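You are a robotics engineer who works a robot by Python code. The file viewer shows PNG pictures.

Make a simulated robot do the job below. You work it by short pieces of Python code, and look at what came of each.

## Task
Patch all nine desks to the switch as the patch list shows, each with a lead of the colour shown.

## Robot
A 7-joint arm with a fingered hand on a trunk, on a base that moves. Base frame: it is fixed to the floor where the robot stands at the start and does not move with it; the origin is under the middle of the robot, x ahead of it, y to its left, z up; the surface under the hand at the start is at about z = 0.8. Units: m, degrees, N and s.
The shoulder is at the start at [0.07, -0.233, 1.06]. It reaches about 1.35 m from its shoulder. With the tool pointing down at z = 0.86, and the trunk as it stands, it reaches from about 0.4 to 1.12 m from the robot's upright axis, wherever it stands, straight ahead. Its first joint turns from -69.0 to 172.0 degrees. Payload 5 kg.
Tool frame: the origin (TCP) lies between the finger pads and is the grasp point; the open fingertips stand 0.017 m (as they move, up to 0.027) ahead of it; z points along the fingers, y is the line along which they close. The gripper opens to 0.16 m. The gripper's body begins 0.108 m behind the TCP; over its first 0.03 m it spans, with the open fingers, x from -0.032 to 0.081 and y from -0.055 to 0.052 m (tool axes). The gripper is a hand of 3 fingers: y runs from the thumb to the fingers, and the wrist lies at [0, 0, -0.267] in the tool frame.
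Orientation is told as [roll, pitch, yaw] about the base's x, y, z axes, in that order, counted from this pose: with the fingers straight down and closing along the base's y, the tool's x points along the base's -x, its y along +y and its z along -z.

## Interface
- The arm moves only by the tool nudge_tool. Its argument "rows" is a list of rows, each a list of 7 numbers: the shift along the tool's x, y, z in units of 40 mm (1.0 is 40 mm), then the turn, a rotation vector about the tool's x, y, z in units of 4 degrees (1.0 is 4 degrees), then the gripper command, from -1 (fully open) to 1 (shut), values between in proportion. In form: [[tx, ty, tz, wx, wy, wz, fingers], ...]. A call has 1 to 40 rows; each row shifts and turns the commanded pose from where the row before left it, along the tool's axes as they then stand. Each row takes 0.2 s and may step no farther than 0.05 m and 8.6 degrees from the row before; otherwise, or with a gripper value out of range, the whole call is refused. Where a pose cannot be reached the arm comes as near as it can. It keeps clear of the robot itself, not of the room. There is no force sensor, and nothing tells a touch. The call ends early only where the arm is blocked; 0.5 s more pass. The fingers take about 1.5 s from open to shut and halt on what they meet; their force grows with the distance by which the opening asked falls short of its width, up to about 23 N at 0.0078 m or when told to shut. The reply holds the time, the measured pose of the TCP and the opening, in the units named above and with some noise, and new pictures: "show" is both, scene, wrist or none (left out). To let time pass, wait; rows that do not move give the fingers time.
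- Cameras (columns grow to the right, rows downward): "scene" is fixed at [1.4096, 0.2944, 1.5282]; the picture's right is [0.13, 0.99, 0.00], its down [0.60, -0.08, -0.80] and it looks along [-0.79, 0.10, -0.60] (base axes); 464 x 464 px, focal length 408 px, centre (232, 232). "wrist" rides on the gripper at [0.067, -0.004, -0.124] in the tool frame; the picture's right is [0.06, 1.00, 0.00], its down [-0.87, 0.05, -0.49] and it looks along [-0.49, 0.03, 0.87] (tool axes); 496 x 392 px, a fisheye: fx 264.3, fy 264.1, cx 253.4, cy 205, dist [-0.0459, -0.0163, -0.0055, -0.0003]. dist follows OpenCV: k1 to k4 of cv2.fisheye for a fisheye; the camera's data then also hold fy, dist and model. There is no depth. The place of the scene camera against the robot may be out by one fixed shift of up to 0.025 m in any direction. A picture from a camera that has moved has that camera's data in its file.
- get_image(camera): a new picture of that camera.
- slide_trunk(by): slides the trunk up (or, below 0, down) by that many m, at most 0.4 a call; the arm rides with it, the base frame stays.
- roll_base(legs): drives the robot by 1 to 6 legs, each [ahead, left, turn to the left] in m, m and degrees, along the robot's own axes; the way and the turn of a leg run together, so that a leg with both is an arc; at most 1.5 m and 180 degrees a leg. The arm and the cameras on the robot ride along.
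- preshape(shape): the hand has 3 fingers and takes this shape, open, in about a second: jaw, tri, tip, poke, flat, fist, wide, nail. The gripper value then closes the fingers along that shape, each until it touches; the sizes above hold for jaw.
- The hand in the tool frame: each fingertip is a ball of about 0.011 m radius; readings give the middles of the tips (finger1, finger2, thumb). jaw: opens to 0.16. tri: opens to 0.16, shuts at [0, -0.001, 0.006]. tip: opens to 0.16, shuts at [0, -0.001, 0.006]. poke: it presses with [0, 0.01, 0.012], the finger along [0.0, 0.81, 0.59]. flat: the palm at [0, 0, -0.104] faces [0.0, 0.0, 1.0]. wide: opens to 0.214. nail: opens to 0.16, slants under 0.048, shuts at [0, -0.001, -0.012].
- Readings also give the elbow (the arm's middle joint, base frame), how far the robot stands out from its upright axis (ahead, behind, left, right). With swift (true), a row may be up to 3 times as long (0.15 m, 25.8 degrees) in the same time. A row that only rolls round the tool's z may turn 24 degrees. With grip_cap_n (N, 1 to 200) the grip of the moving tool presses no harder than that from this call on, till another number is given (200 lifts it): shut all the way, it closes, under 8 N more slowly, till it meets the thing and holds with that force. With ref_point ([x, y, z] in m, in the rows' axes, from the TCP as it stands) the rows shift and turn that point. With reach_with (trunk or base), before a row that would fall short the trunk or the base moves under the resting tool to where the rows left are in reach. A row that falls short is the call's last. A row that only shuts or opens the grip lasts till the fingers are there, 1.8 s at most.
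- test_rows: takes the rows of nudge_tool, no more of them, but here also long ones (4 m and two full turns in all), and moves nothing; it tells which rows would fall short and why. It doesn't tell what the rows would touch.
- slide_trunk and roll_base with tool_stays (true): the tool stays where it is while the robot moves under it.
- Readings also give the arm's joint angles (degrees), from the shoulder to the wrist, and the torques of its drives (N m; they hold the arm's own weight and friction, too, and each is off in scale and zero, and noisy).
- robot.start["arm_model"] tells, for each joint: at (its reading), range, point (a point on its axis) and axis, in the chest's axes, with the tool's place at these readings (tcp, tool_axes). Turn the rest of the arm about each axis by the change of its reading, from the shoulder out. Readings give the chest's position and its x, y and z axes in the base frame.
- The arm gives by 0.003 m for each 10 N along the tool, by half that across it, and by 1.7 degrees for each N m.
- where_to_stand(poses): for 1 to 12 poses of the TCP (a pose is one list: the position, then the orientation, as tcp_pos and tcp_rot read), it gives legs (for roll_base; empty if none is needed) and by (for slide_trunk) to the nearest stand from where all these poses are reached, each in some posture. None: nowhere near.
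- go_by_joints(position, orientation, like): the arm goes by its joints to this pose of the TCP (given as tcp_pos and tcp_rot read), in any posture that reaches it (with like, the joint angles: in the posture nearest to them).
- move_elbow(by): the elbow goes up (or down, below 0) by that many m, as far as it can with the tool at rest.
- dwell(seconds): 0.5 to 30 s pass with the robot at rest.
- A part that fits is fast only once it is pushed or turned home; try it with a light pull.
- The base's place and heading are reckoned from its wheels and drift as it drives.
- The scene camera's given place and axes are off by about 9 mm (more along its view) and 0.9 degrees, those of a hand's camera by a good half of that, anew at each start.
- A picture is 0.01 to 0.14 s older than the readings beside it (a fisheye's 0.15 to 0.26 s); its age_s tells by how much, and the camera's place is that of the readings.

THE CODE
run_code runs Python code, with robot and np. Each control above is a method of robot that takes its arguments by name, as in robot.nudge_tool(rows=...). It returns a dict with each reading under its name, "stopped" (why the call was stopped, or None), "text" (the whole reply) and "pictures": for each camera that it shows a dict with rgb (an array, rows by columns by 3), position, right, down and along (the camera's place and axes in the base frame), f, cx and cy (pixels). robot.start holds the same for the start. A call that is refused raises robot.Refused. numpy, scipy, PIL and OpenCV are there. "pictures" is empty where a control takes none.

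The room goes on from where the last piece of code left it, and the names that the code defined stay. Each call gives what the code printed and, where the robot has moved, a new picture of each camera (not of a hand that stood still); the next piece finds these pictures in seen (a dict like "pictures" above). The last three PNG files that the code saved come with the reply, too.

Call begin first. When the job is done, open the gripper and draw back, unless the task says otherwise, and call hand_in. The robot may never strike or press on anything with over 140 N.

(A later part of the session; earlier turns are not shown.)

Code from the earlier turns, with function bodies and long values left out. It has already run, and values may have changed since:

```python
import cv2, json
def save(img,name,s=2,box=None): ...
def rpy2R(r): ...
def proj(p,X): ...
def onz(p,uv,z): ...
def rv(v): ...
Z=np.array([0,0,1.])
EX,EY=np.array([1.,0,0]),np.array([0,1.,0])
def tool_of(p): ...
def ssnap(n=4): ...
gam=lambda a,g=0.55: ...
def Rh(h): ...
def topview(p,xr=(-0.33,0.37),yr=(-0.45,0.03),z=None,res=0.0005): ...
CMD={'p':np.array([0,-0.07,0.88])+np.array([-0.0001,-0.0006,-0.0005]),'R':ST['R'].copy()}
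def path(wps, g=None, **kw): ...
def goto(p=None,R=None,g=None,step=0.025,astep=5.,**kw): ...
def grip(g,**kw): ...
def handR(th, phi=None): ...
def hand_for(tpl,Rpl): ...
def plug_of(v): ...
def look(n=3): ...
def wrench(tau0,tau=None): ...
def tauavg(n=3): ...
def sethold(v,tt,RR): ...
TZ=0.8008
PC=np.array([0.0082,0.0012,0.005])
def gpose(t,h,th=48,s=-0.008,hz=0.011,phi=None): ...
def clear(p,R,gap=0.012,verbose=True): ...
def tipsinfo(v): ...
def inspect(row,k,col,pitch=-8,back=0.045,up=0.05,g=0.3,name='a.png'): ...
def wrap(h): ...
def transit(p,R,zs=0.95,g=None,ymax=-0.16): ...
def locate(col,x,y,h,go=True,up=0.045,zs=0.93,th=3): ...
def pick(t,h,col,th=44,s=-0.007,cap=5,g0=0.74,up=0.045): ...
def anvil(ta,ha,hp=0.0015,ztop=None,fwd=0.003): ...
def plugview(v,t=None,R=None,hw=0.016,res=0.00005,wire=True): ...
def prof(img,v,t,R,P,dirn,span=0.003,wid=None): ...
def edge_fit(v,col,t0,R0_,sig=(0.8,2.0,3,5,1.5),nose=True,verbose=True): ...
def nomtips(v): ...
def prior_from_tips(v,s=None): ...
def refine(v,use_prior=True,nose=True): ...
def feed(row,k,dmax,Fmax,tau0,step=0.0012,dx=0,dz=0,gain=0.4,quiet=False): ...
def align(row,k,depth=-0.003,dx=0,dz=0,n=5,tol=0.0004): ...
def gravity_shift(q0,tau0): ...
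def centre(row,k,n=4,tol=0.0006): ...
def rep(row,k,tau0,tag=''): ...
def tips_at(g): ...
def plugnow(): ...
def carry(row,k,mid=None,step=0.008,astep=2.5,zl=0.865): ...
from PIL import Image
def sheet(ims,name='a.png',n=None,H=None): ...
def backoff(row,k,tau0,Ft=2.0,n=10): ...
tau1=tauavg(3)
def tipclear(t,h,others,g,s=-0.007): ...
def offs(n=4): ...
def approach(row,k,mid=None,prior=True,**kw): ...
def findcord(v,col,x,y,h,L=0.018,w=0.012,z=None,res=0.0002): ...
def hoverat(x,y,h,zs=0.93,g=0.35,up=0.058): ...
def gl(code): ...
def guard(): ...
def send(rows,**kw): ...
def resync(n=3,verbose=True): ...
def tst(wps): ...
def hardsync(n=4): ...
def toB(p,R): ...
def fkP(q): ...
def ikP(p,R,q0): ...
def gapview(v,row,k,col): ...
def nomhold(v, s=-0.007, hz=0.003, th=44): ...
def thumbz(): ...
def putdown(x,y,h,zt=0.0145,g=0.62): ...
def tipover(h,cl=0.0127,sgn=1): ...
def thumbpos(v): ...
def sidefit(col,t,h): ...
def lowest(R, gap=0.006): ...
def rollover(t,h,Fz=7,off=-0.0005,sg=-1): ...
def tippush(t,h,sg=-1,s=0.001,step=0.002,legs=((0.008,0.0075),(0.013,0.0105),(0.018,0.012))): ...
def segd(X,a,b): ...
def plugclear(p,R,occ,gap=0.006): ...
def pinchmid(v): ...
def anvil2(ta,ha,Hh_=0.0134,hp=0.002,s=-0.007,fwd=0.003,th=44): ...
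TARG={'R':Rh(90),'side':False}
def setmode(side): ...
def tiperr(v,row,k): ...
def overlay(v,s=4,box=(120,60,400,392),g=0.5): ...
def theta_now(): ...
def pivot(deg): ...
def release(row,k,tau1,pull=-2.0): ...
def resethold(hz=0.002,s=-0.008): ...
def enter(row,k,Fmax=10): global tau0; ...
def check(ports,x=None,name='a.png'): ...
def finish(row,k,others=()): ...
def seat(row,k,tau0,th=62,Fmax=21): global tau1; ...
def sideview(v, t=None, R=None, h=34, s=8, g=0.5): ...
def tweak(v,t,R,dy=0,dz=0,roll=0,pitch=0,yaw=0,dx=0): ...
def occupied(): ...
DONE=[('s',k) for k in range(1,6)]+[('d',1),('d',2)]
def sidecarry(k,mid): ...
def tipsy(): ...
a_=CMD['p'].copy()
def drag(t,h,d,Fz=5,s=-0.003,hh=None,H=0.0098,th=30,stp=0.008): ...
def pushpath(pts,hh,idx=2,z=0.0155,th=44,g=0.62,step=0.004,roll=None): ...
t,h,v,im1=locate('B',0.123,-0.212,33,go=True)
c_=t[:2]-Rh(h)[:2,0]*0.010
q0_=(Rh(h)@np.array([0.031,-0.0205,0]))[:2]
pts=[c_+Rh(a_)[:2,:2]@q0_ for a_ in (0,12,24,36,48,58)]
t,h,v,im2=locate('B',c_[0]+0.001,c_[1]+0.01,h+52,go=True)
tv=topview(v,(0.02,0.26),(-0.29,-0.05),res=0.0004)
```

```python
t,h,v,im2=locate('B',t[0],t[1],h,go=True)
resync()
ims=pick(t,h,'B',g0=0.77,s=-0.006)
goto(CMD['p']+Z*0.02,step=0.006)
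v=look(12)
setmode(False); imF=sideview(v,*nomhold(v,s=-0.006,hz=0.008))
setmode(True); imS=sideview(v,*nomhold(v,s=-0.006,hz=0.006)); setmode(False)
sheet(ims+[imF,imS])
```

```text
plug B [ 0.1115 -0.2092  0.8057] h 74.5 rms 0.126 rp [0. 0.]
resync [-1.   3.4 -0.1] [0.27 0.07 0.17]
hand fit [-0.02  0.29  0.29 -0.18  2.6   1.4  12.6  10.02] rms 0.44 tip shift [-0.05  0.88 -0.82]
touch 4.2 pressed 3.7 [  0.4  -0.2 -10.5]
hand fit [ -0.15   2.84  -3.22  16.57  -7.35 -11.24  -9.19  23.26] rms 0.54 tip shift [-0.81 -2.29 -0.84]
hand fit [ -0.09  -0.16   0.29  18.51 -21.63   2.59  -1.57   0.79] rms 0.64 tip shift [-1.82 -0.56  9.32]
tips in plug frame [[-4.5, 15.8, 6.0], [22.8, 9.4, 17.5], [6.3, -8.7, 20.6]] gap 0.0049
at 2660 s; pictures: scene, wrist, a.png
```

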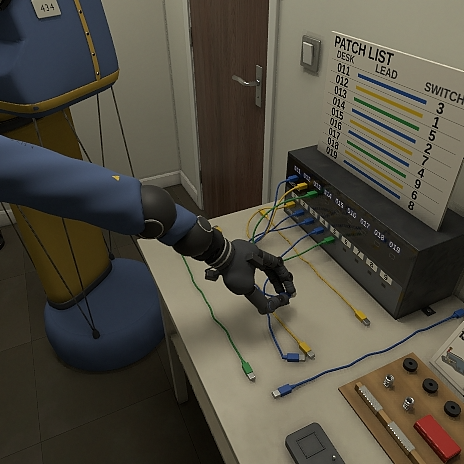

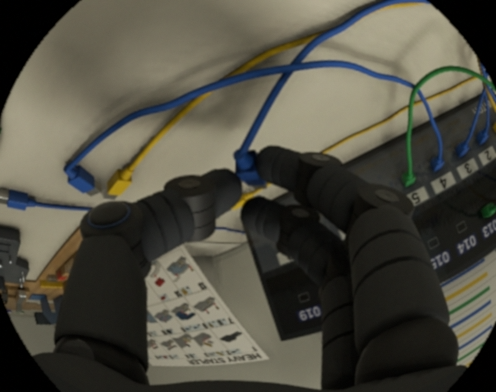

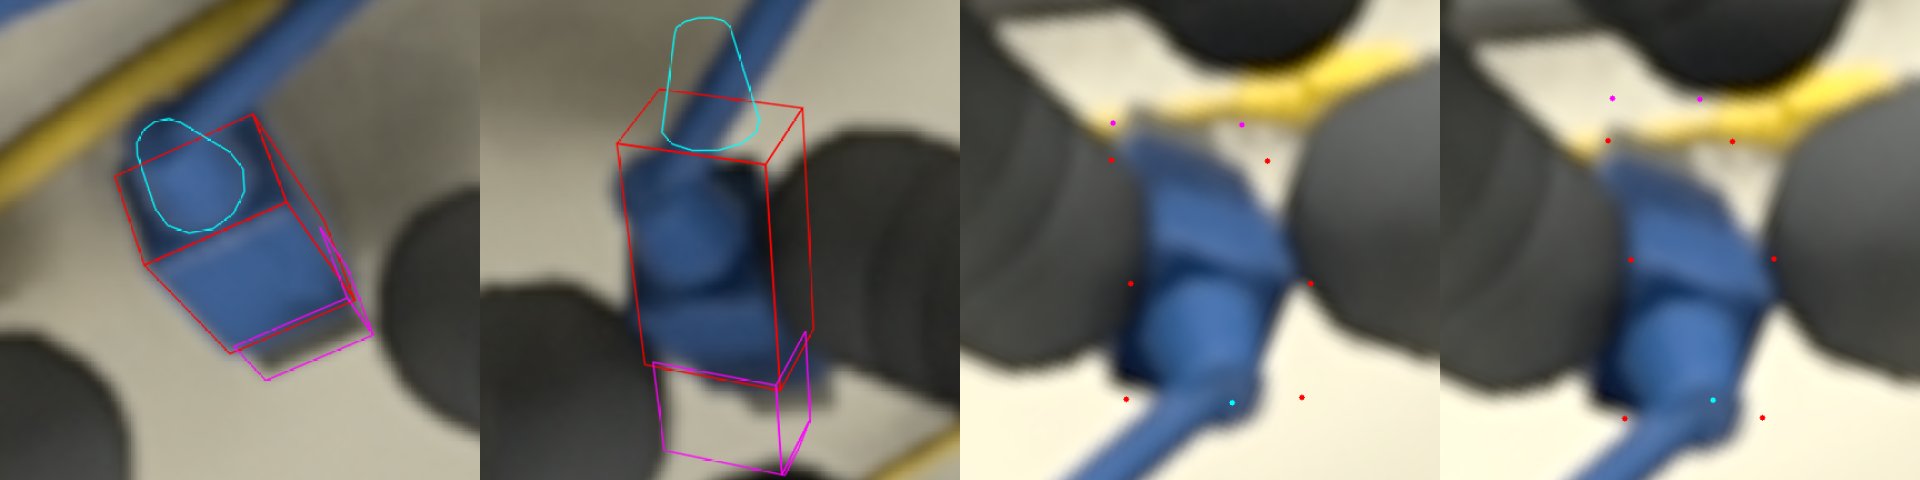

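```python
def stand(x,y,h,Fz=10,th=44):
    pg,Rg=gpose(np.array([x,y,TZ+0.0049]),h,th,-0.007)
    if clear(pg,Rg,verbose=False)<0.002: raise RuntimeError('near box')
    goto(pg+Z*0.03,Rg,step=0.008,astep=2.5)
    resync(2)
    goto(pg+Z*0.012,Rg,step=0.005)
    tau0=tauavg(3); log=[]
    for i in range(22):
        F=wrench(tau0); z=thumbz(); log.append('%.1f|%.0f'%(z*1000,F[2]))
        if F[2]<-Fz: break
        goto(CMD['p']-Z*0.0012,step=0.001)
    print(' '.join(log))
    v0=look(6)
    grip(1,grip_cap_n=200)
    v1=look(6); print('F',np.round(wrench(tau0),1),'tips %.1f'%(1000*np.linalg.norm(v1['tips'][0]-v1['tips'][2])),'mid z %.1f'%(1000*(pinchmid(v1)[2]-TZ)))
    goto(CMD['p']+Z*0.03,step=0.005)
    v=look(12)
    return v0,v1,v
setmode(True)
v0,v1,v=stand(0.10,-0.15,50)
sheet([sideview(x,*nomhold(x,s=-0.006,hz=0.006)) for x in (v0,v1,v)],H=544)
```

```text
resync [ 0.5 -2.9  0.2] [-0.08 -0.12 -0.11]
26.6|0 24.3|0 21.9|0 20.6|0 21.8|0 17.4|-0 15.8|1 14.9|0 14.8|-2 14.4|-4 14.1|-3 13.8|-5 15.0|-7 14.9|-13
F [  1.4  -0.3 -10.4] tips 29.1 mid z 13.8
at 2679 s; pictures: scene, wrist, a.png
```

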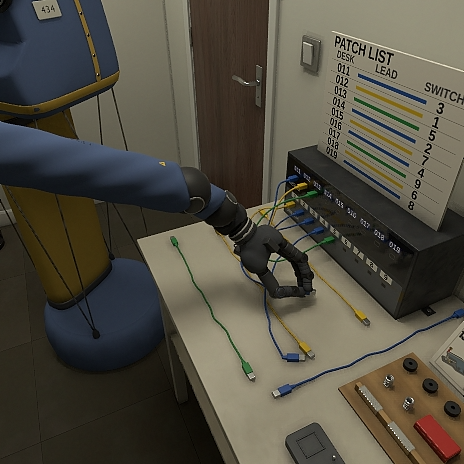

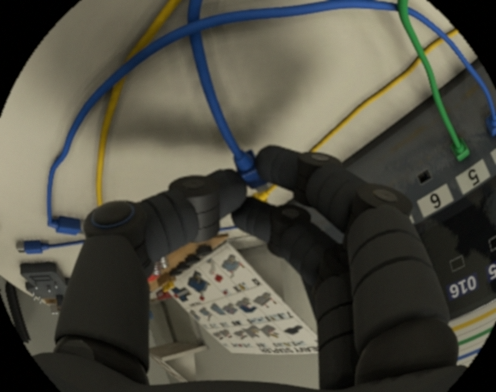

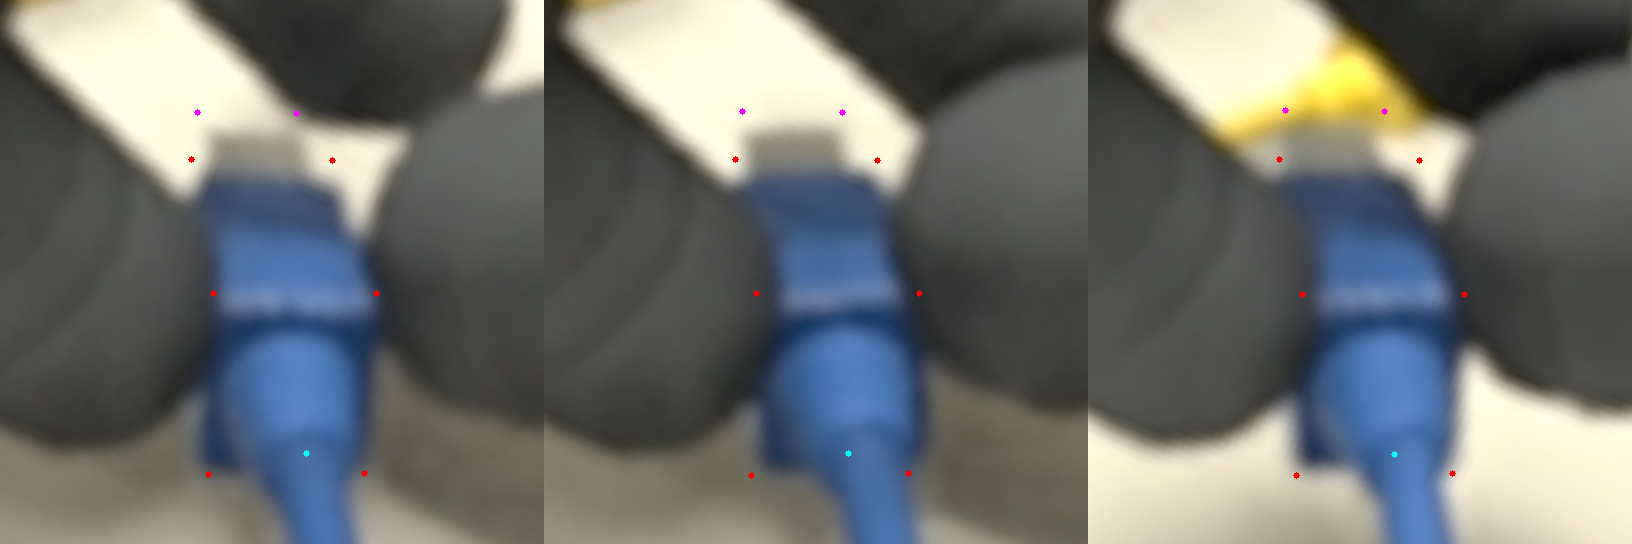

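```python
t0_,Rn=nomhold(v,s=-0.006,hz=0.007)
o=edge_fit(v,'B',t0_,Rn,nose=False)
sethold(v,o[0],o[1]); tipsinfo(v)
sheet([sideview(v)],'b.png',H=544)
v=sidecarry(4,[(0.05,-0.19,0.96,75,30),(0.0,-0.16,0.965,90,75)])
```

```text
edge fit [-0.53 -0.1   2.86  2.77  0.27] tip shift [-0.03 -0.39 -1.28] fr-0.7 fr0.2 fr0.3 re0.2 re0.1 re-0.1 re-0.2 re-0.0 re-0.1
tips in plug frame [[-6.0, 14.5, 4.6], [6.6, -8.5, 22.9], [-6.7, -15.9, 9.1]] gap 0.0006
[(np.float64(23.6), 'tpip', 'scord', 5), (np.float64(33.6), 'tpip', 'scord', 4)]
resync [-2.7  0.6 -0.3] [ 0.08 -0.22  0.02]
aligned 9 [-1.08 -0.26  0.56] [0.3 0.4 0.2]
9 [-0.2 -3.   0.3]
at 2702 s; pictures: scene, wrist, b.png, a.png
```

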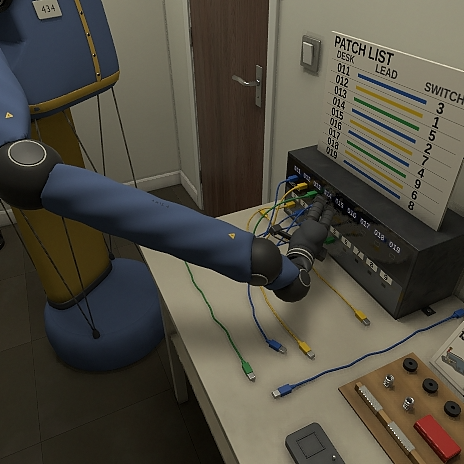

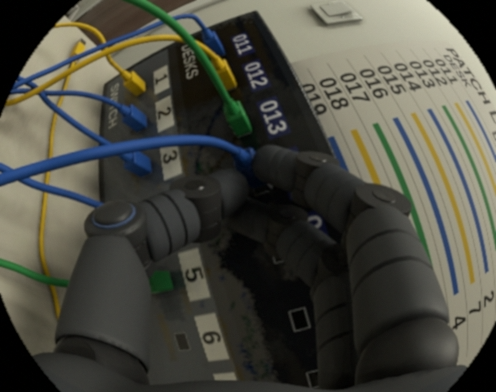

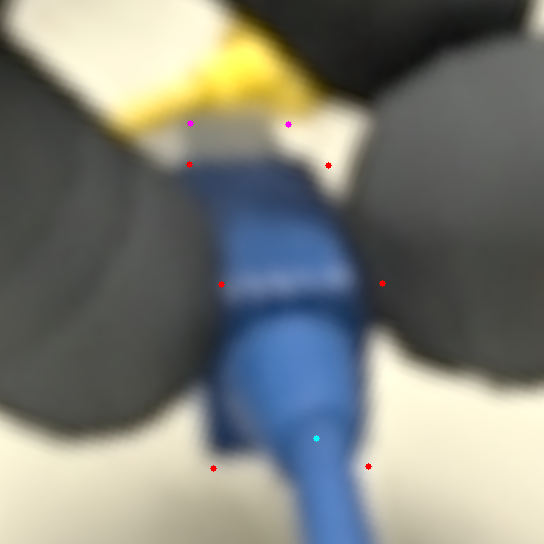

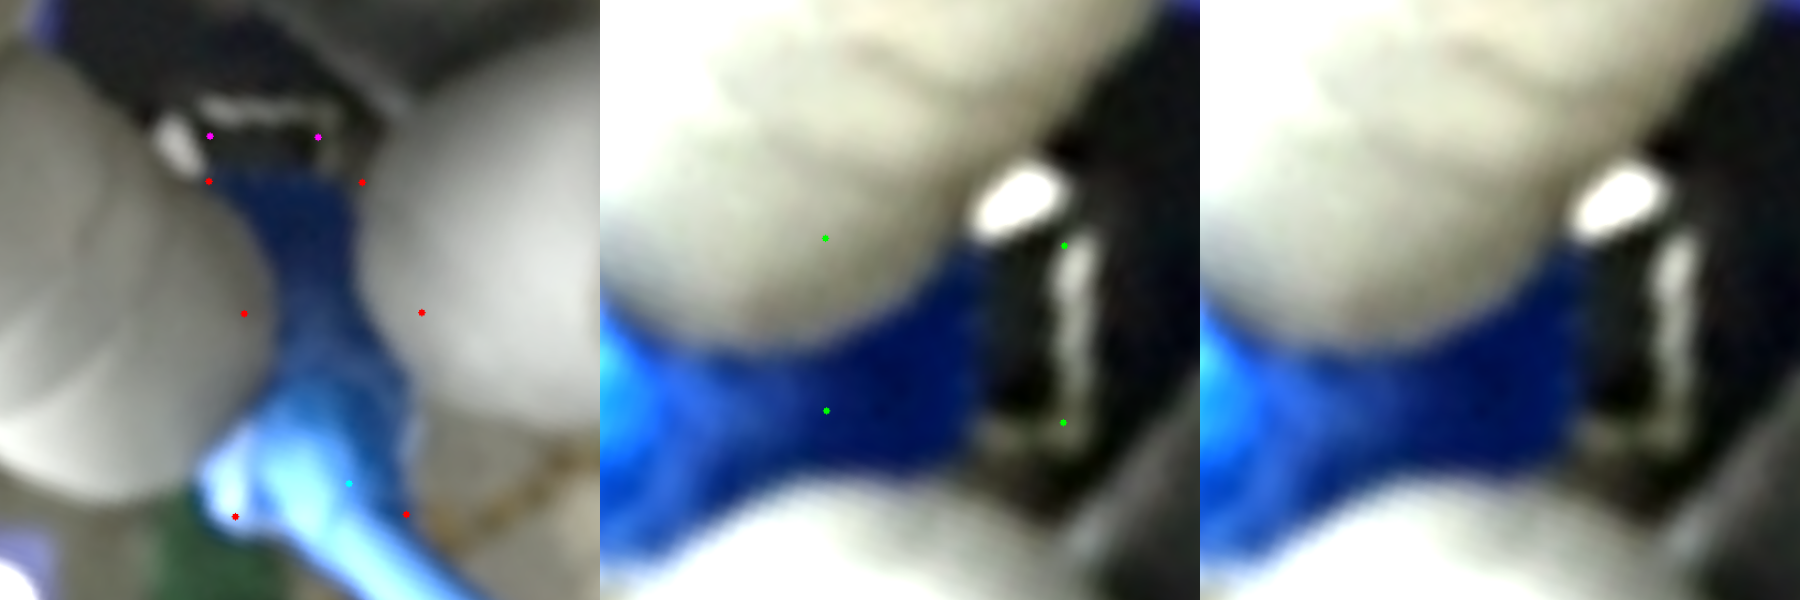

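```python
vprev=v
grip(1,grip_cap_n=9)
goto(CMD['p']-EY*0.004,step=0.002)
v=look(20)
print(np.linalg.norm(v['tips'][0]-v['tips'][2]),np.linalg.norm(vprev['tips'][0]-vprev['tips'][2]))
def bright(v,X,hw=0.018,g=0.4,sz=800):
    c=np.array(proj(v,X[None]))[0]; u=np.array(proj(v,(X+TARG['R'][:,1]*-0.004)[None]))[0]-c
    s=sz/2/(hw/0.004*np.linalg.norm(u)); ang=np.degrees(np.arctan2(u[1],u[0]))
    M=cv2.getRotationMatrix2D((float(c[0]),float(c[1])),ang,s); M[:,2]+=sz/2-c
    im=np.clip(cv2.warpAffine(v['rgb'].astype(np.float32),M,(sz,sz),flags=cv2.INTER_CUBIC),0,None)
    return (255*np.clip((im-8)/np.percentile(im,98),0,1)**g).astype(np.uint8)
tq,Rq=plug_of(v)
sheet([bright(v,tq,g=0.55),sideview(v)],H=800)
```

```text
0.030571555406946505 0.02749872724327437
at 2704 s; pictures: scene, wrist, a.png
```

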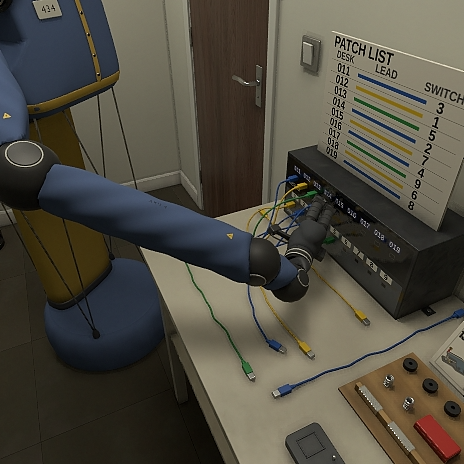

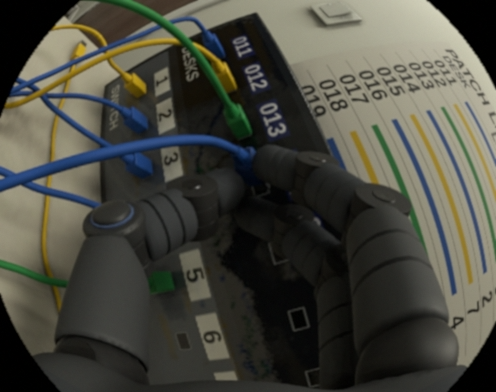

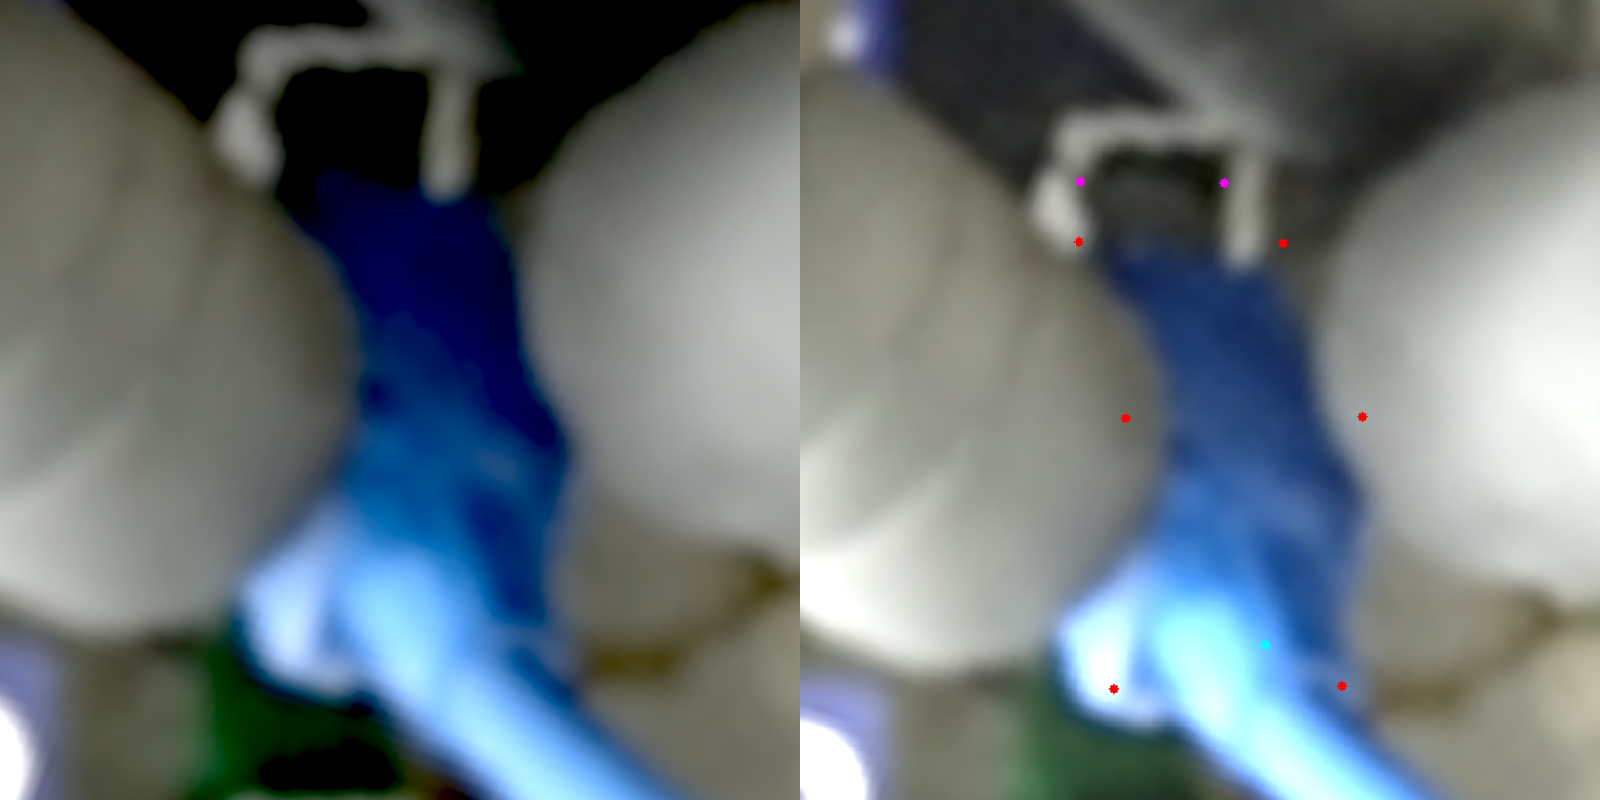

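```python
tq,Rq=plugnow()
w_=hand_for(np.array([0.0,-0.12,0.975]),Rh(90)@rv(np.radians([20,0,0])))
path([(CMD['p']-EY*0.04+EX*0.01,CMD['R'],0.008,3),(w_[0],w_[1],0.008,3)])
v=look(24)
tq,Rq=plug_of(v)
Rr=rv(Rq[:,0]*np.radians(17)); piv=tq+Rq[:,2]*0.006
t1_,R1_=piv+Rr@(tq-piv),Rr@Rq
o=edge_fit(v,'B',t1_,R1_,nose=False)
sheet([bright(v,tq,g=0.6,sz=640),sideview(v,t1_,R1_),sideview(v,o[0],o[1])],H=640)
```

```text
edge fit [ 0.86  0.    0.    0.   -0.65] tip shift [-0.    0.58  0.  ] re0.2
at 2711 s; pictures: scene, wrist, a.png
```

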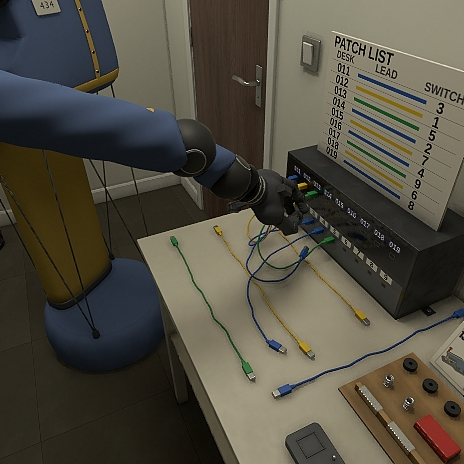

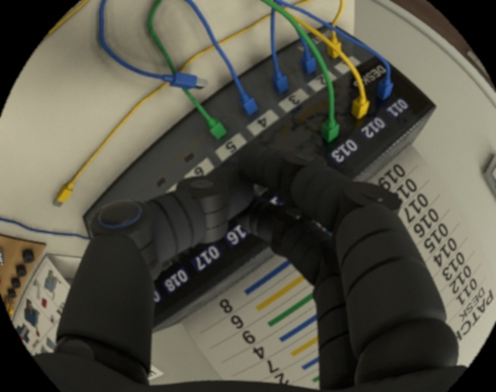

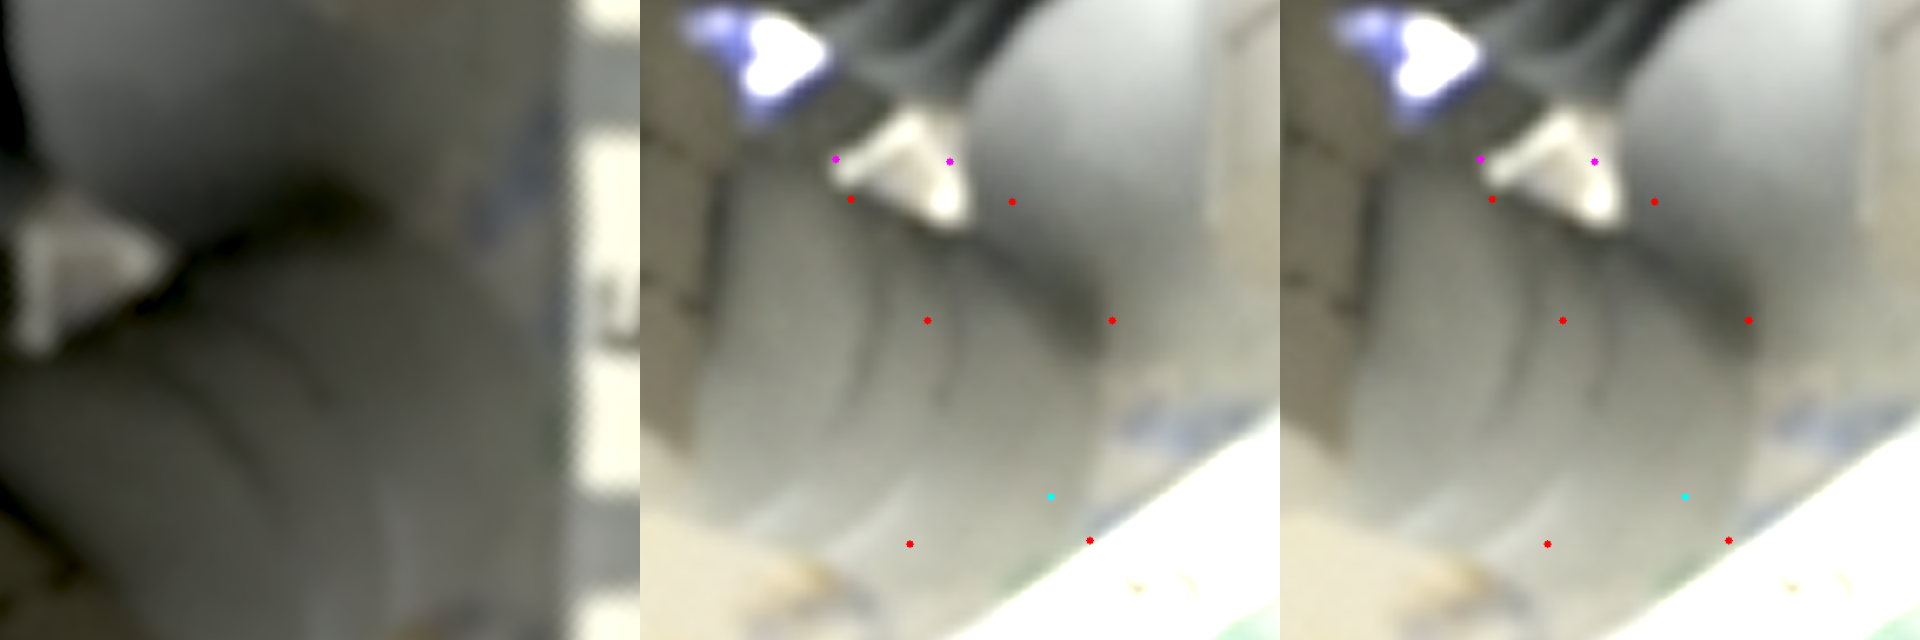

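```python
setmode(False)
grip(0.0,grip_cap_n=200)
path([(np.array([0.02,-0.11,1.0]),rpy2R([0,-8,90]),0.02,4)],g=-0.3)
resync(2)
v=look(8)
tv=topview(v,(-0.25,0.30),(-0.36,0.0),res=0.0005)
sp=ssnap(6)
save(tv,'a.png',1); save(sp['rgb'],'b.png',5,(210,190,380,390))
```

```text
resync [-1.2 -1.4  0.5] [-0.    0.25  0.12]
at 2718 s; pictures: scene, wrist, a.png, b.png
```

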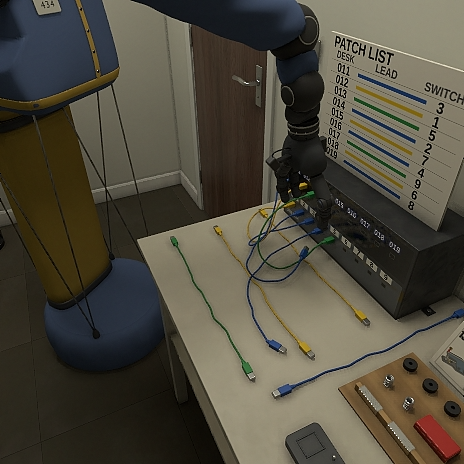

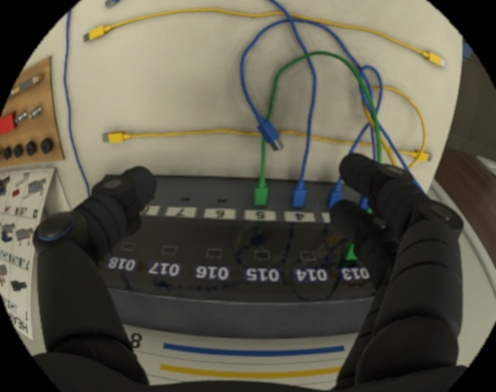

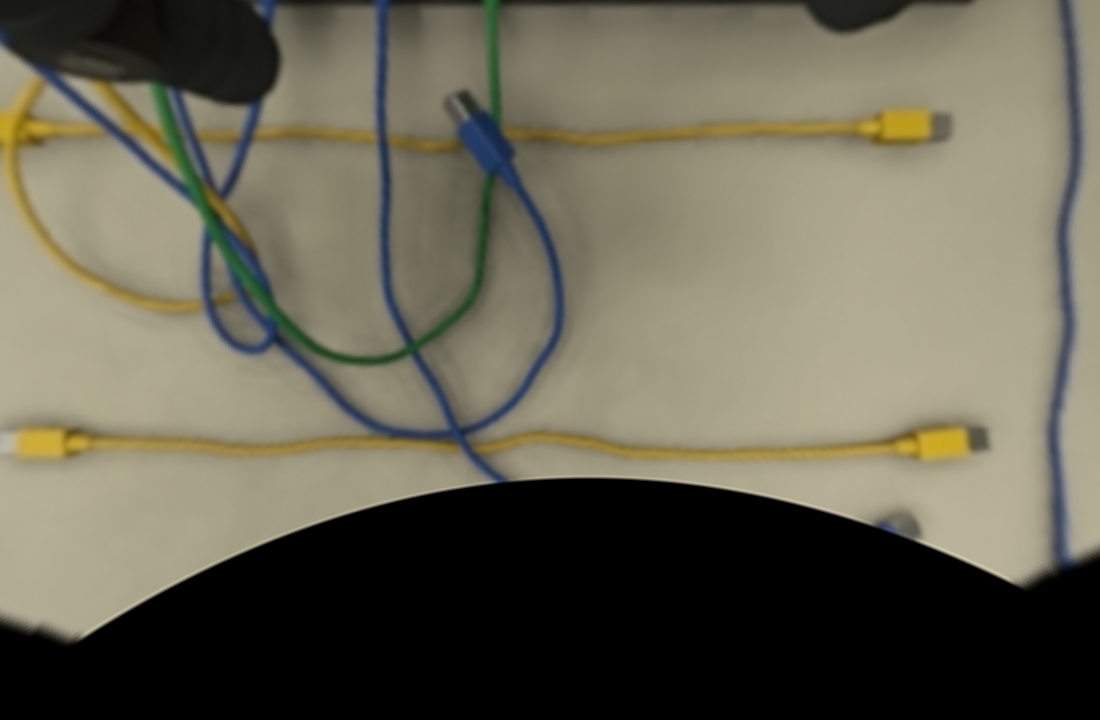

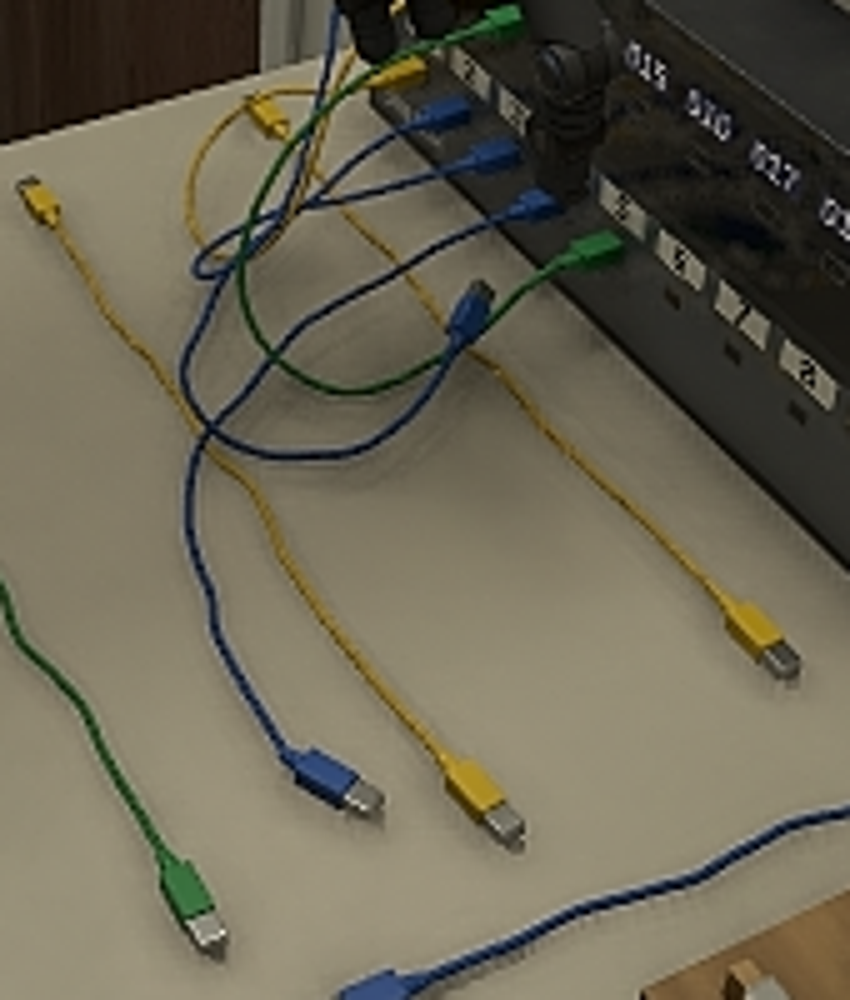

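```python
def ray_pts(v,X,zs):
    c=np.array(v['position'] if 'position' in v else None)
    return c
print([k for k in v.keys()])
def along_ray(v,xy,zs):
    uv=np.array(proj(v,np.array([[xy[0],xy[1],TZ+0.005]])))[0]
    return np.array([np.array(onz(v,uv,z)).ravel() for z in zs])
zs=np.arange(0.802,0.875,0.002)
imz=cv2.resize(sp['rgb'][230:300,260:330].astype(np.uint8),None,fx=12,fy=12,interpolation=cv2.INTER_CUBIC)
for px in ((560,300),(545,230),(487,143),(520,395)):
    xy=(-0.25+px[0]*0.0005,-px[1]*0.0005)
    Pz=along_ray(v,xy,zs); uv=np.array(proj(sp,Pz))
    col=np.array([cv2.getRectSubPix(sp['rgb'].astype(np.float32),(1,1),(float(a),float(b)))[0,0] for a,b in uv])
    bl=col[:,2]-0.5*(col[:,0]+col[:,1])
    print(px,[(round(z,3),round(float(b))) for z,b in zip(zs,bl) if b>bl.max()*0.6 or b==bl.max()],np.round(Pz[np.argmax(bl)],4))
    for a,b in uv[::5]: cv2.circle(imz,(int((a-260+0.5)*12),int((b-230+0.5)*12)),2,(255,0,0),-1)
Image.fromarray(imz).save('a.png')
```

```text
['position', 'right', 'down', 'along', 'f', 'cx', 'cy', 'fy', 'dist', 'model', 'age_s', 'rgb', 'tp', 'tR', 'tips', 'gap', 'q', 'tau', 'id', 'nf', 'd', 'rms']
(560, 300) [(np.float64(0.816), 7), (np.float64(0.818), 7)] [ 0.0296 -0.1516  0.818 ]
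(545, 230) [(np.float64(0.828), 11), (np.float64(0.83), 15), (np.float64(0.832), 14), (np.float64(0.834), 11)] [ 0.0222 -0.121   0.83  ]
(487, 143) [(np.float64(0.828), 26), (np.float64(0.83), 31), (np.float64(0.832), 34), (np.float64(0.834), 36), (np.float64(0.836), 37), (np.float64(0.838), 38), (np.float64(0.84), 38), (np.float64(0.842), 39), (np.float64(0.844), 40), (np.float64(0.846), 41), (np.float64(0.848), 41), (np.float64(0.85), 40), (np.float64(0.852), 35), (np.float64(0.854), 28)] [-0.0032 -0.0871  0.846 ]
(520, 395) [(np.float64(0.806), 8), (np.float64(0.808), 6)] [ 0.01   -0.1975  0.806 ]
at 2718 s; pictures: a.png
```

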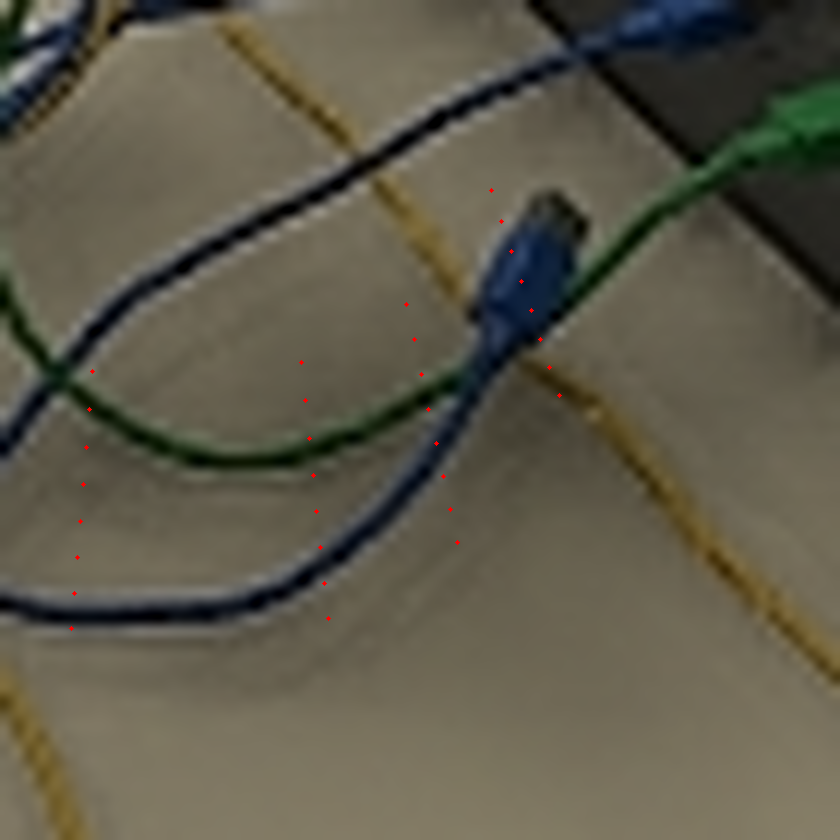

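```python
def pinchpose(c,h,th): 
    R=Rh(h)@handR(th); return np.array(c)-R@PC,R
p_,R_=pinchpose((0.029,-0.147,0.820),95,22)
print(clear(p_,R_,0.03),plugclear(p_,R_,DONE,0.03))
path([(p_+Z*0.15+np.array([0.02,-0.02,0]),R_,0.02,4)],g=0.7)
goto(p_+Z*0.04,R_,step=0.012)
resync(2)
goto(p_,R_,step=0.005)
v0=look(3)
grip(1,grip_cap_n=4)
v1=look(3)
p2,R2_=pinchpose((0.085,-0.165,0.822),30,22)
p3,R3_=pinchpose((0.095,-0.165,0.8165),20,22)
path([(p_+np.array([0.02,-0.005,0.004]),Rh(-20)@R_,0.004,3),(p2,R2_,0.005,3),(p3,R3_,0.004,3)])
v2=look(3)
sheet([gam(x['rgb'],0.7) for x in (v0,v1,v2)],H=392)
```

```text
box clearance 107.3 mm (dip)
0.10734086568549889 [(np.float64(0.8), 'tnail', 'table', 0), (np.float64(4.5), 'tball', 'table', 0), (np.float64(4.7), 'tnail', 'table', 0)]
resync [ 2.9 -1.2 -1.4] [ 0.07 -0.09  0.05]
at 2736 s; pictures: scene, wrist, a.png
```

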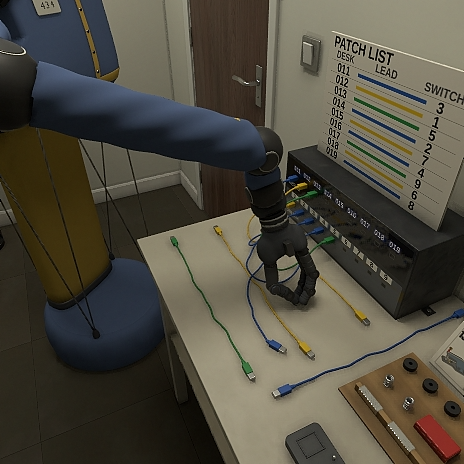

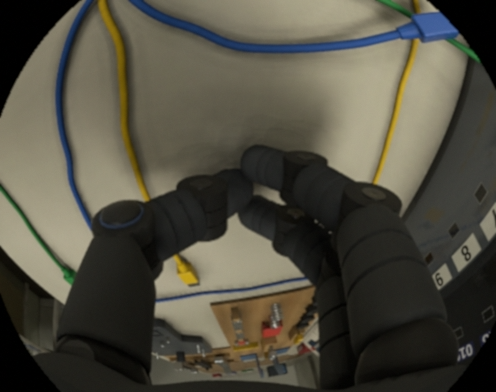

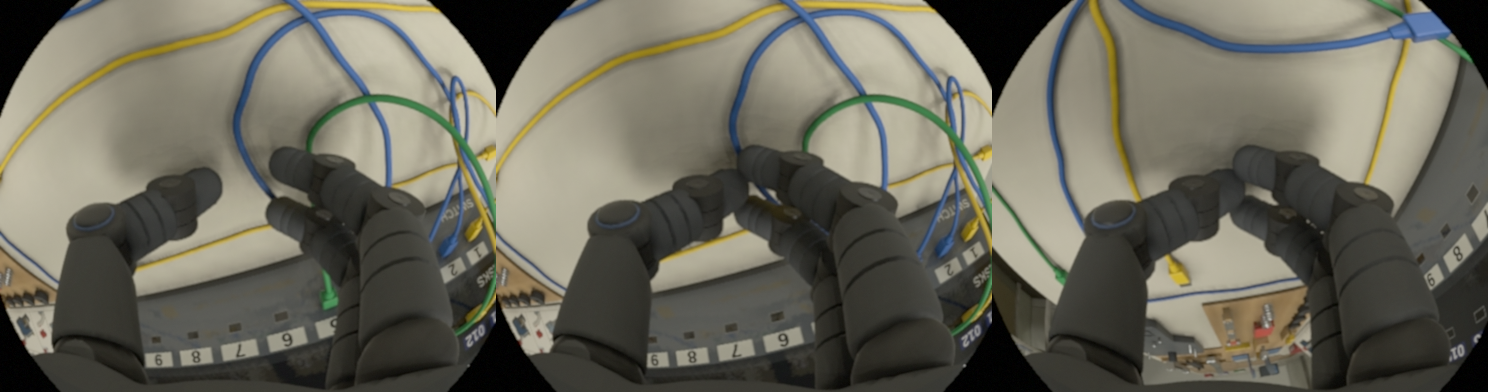

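```python
grip(0.45,grip_cap_n=200)
goto(CMD['p']+Z*0.10,step=0.015)
def fingerpose(x,y,yaw,z=0.8175,g=0.45):
    R=rpy2R([0,0,yaw]); tb=tips_at(g)[:2].mean(0); return np.array([x,y,z])-R@tb,R
p_,R_=fingerpose(0.007,-0.152,92)
goto(p_+Z*0.10,R_,step=0.015,astep=4)
resync(2)
v0=look(4)
tv=topview(v0,(-0.08,0.12),(-0.24,-0.04),z=0.82,res=0.0004)
tv=np.ascontiguousarray(tv.astype(np.uint8))
for q in p_+tips_at(0.45)@R_.T: cv2.circle(tv,(int((q[0]+0.08)/0.0004),int((-0.04-q[1])/0.0004)),27,(255,0,0),1)
sheet([tv],H=600)
```

```text
resync [-2.1  0.2  1.5] [ 0.29  0.21 -0.32]
at 2748 s; pictures: scene, wrist, a.png
```

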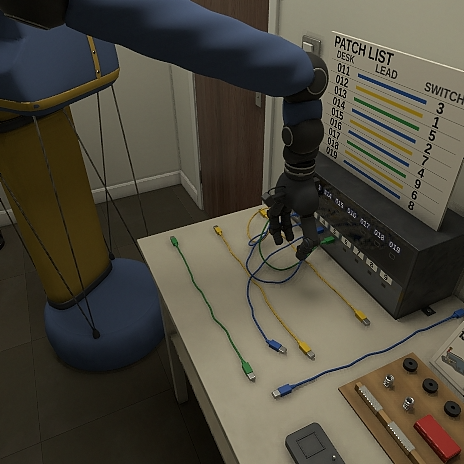

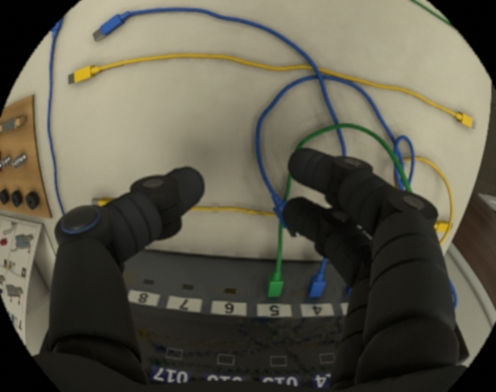

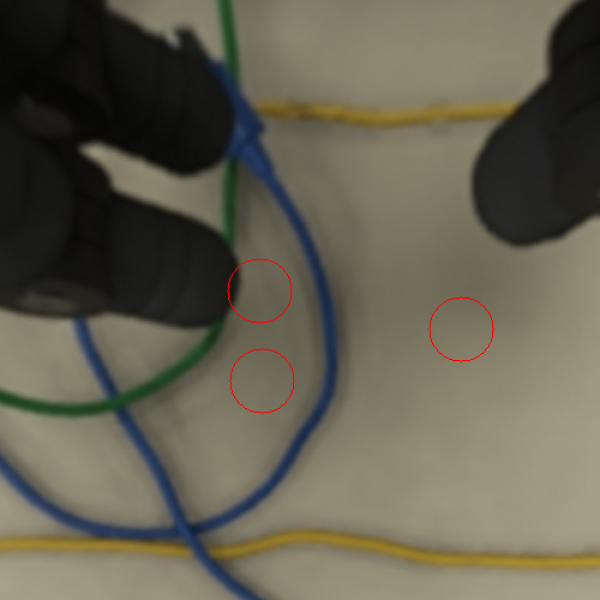

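```python
p_,R_=fingerpose(0.011,-0.152,92,z=0.8165)
goto(p_+Z*0.03,R_,step=0.012)
goto(p_,R_,step=0.005)
ims=[gam(look(2)['rgb'],0.7)]
for x_,y_,yw in ((0.05,-0.152,85),(0.09,-0.155,70),(0.125,-0.158,50)):
    goto(*fingerpose(x_,y_,yw,z=0.8165),step=0.005,astep=3)
    ims.append(gam(look(2)['rgb'],0.7))
goto(CMD['p']+np.array([-0.004,0,0.0]),step=0.004)
goto(CMD['p']+Z*0.08,step=0.008)
sheet(ims,H=380)
sp=ssnap(4); save(sp['rgb'],'b.png',4,(210,190,380,390))
```

```text
at 2762 s; pictures: scene, wrist, a.png, b.png
```

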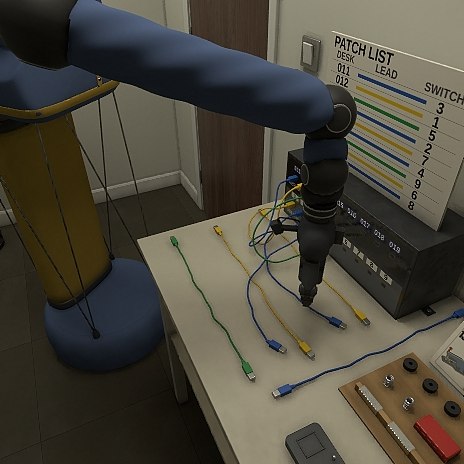

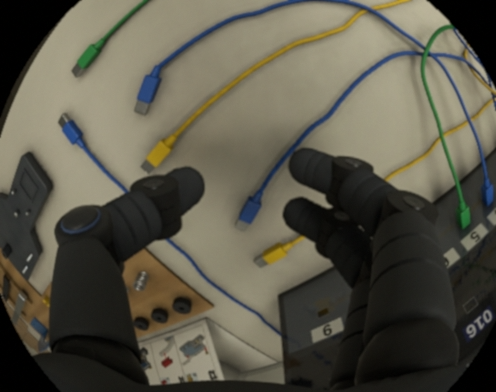

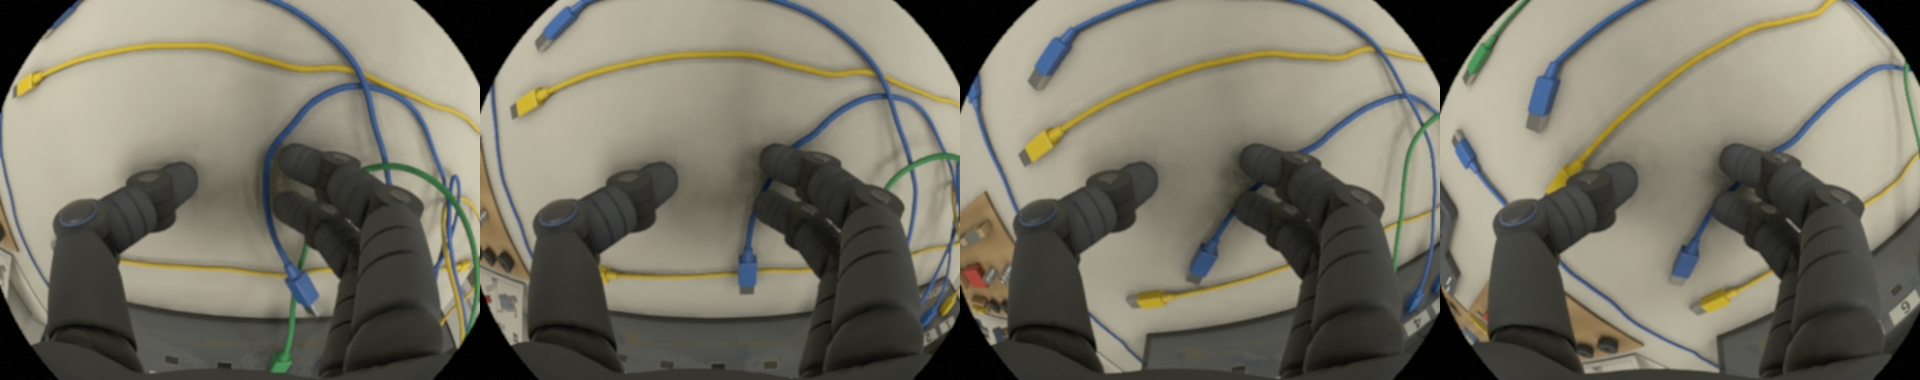

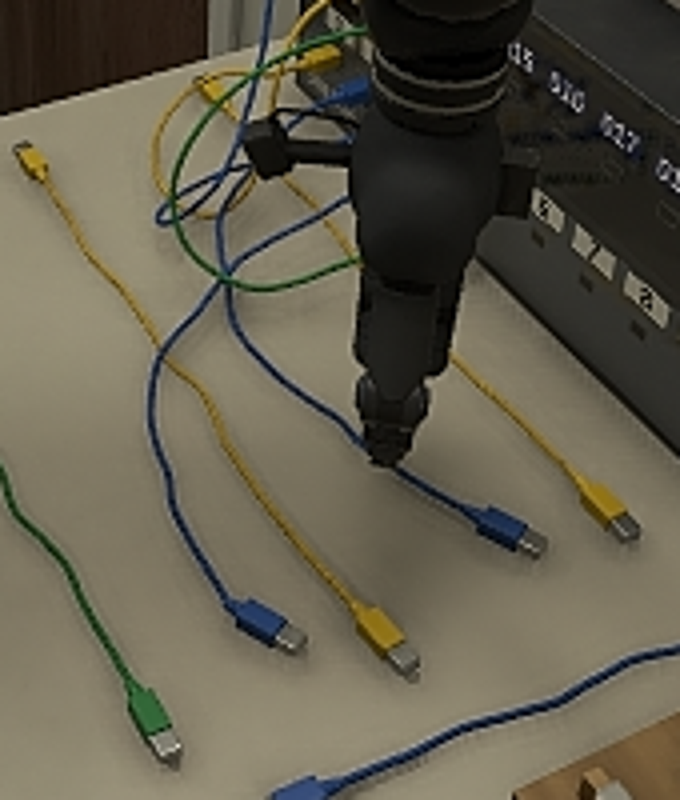

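```python
def howheld(s=-0.007):
    v=look(10); side=TARG['side']
    setmode(False); imF=sideview(v,*nomhold(v,s=s,hz=0.008))
    setmode(True); imS=sideview(v,*nomhold(v,s=s,hz=0.0065)); setmode(side)
    return [imF,imS]
xy=np.array(onz(sp,(210+503/4,190+527/4),TZ+0.005)).ravel(); print(xy)
ta,ha,v,im1=locate('Y',0.218,-0.221,4,go=True)
t,h,v,im2=locate('B',xy[0],xy[1],25,go=True)
t,h,v,im2=locate('B',t[0],t[1],h,go=True)
resync()
ims=pick(t,h,'B',g0=0.76)
sheet([im1,im2]+howheld())
```

```text
[ 0.1889 -0.1227  0.8058]
plug Y [ 0.2176 -0.222   0.8057] h 6.2 rms 0.047 rp [0. 0.]
plug B [ 0.188  -0.1241  0.8057] h 26.9 rms 0.035 rp [0. 0.]
plug B [ 0.188  -0.1233  0.8057] h 27.0 rms 0.032 rp [0. 0.]
resync [ 1.3  3.6 -0.4] [-0.38 -0.4   0.15]
hand fit [-0.07 -0.96  0.45  0.05 -0.62  0.69  2.62 -1.76] rms 0.34 tip shift [-0.07 -0.66  0.71]
touch 6.2 pressed 4.6 [ 1.   2.3 -9.3]
hand fit [-0.06 -2.43  0.44 -6.82  4.42  0.58  2.72 -2.25] rms 0.32 tip shift [-0.13 -2.3  -1.45]
hand fit [-0.04 -1.57 -1.2  -6.98 -1.56 -2.6   0.84  7.86] rms 0.39 tip shift [-0.07 -2.64 -0.46]
tips in plug frame [[-7.7, 14.9, 10.1], [9.9, -6.9, 22.6], [-6.6, -15.5, 3.9]] gap 0.0025
at 2801 s; pictures: scene, wrist, a.png
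```

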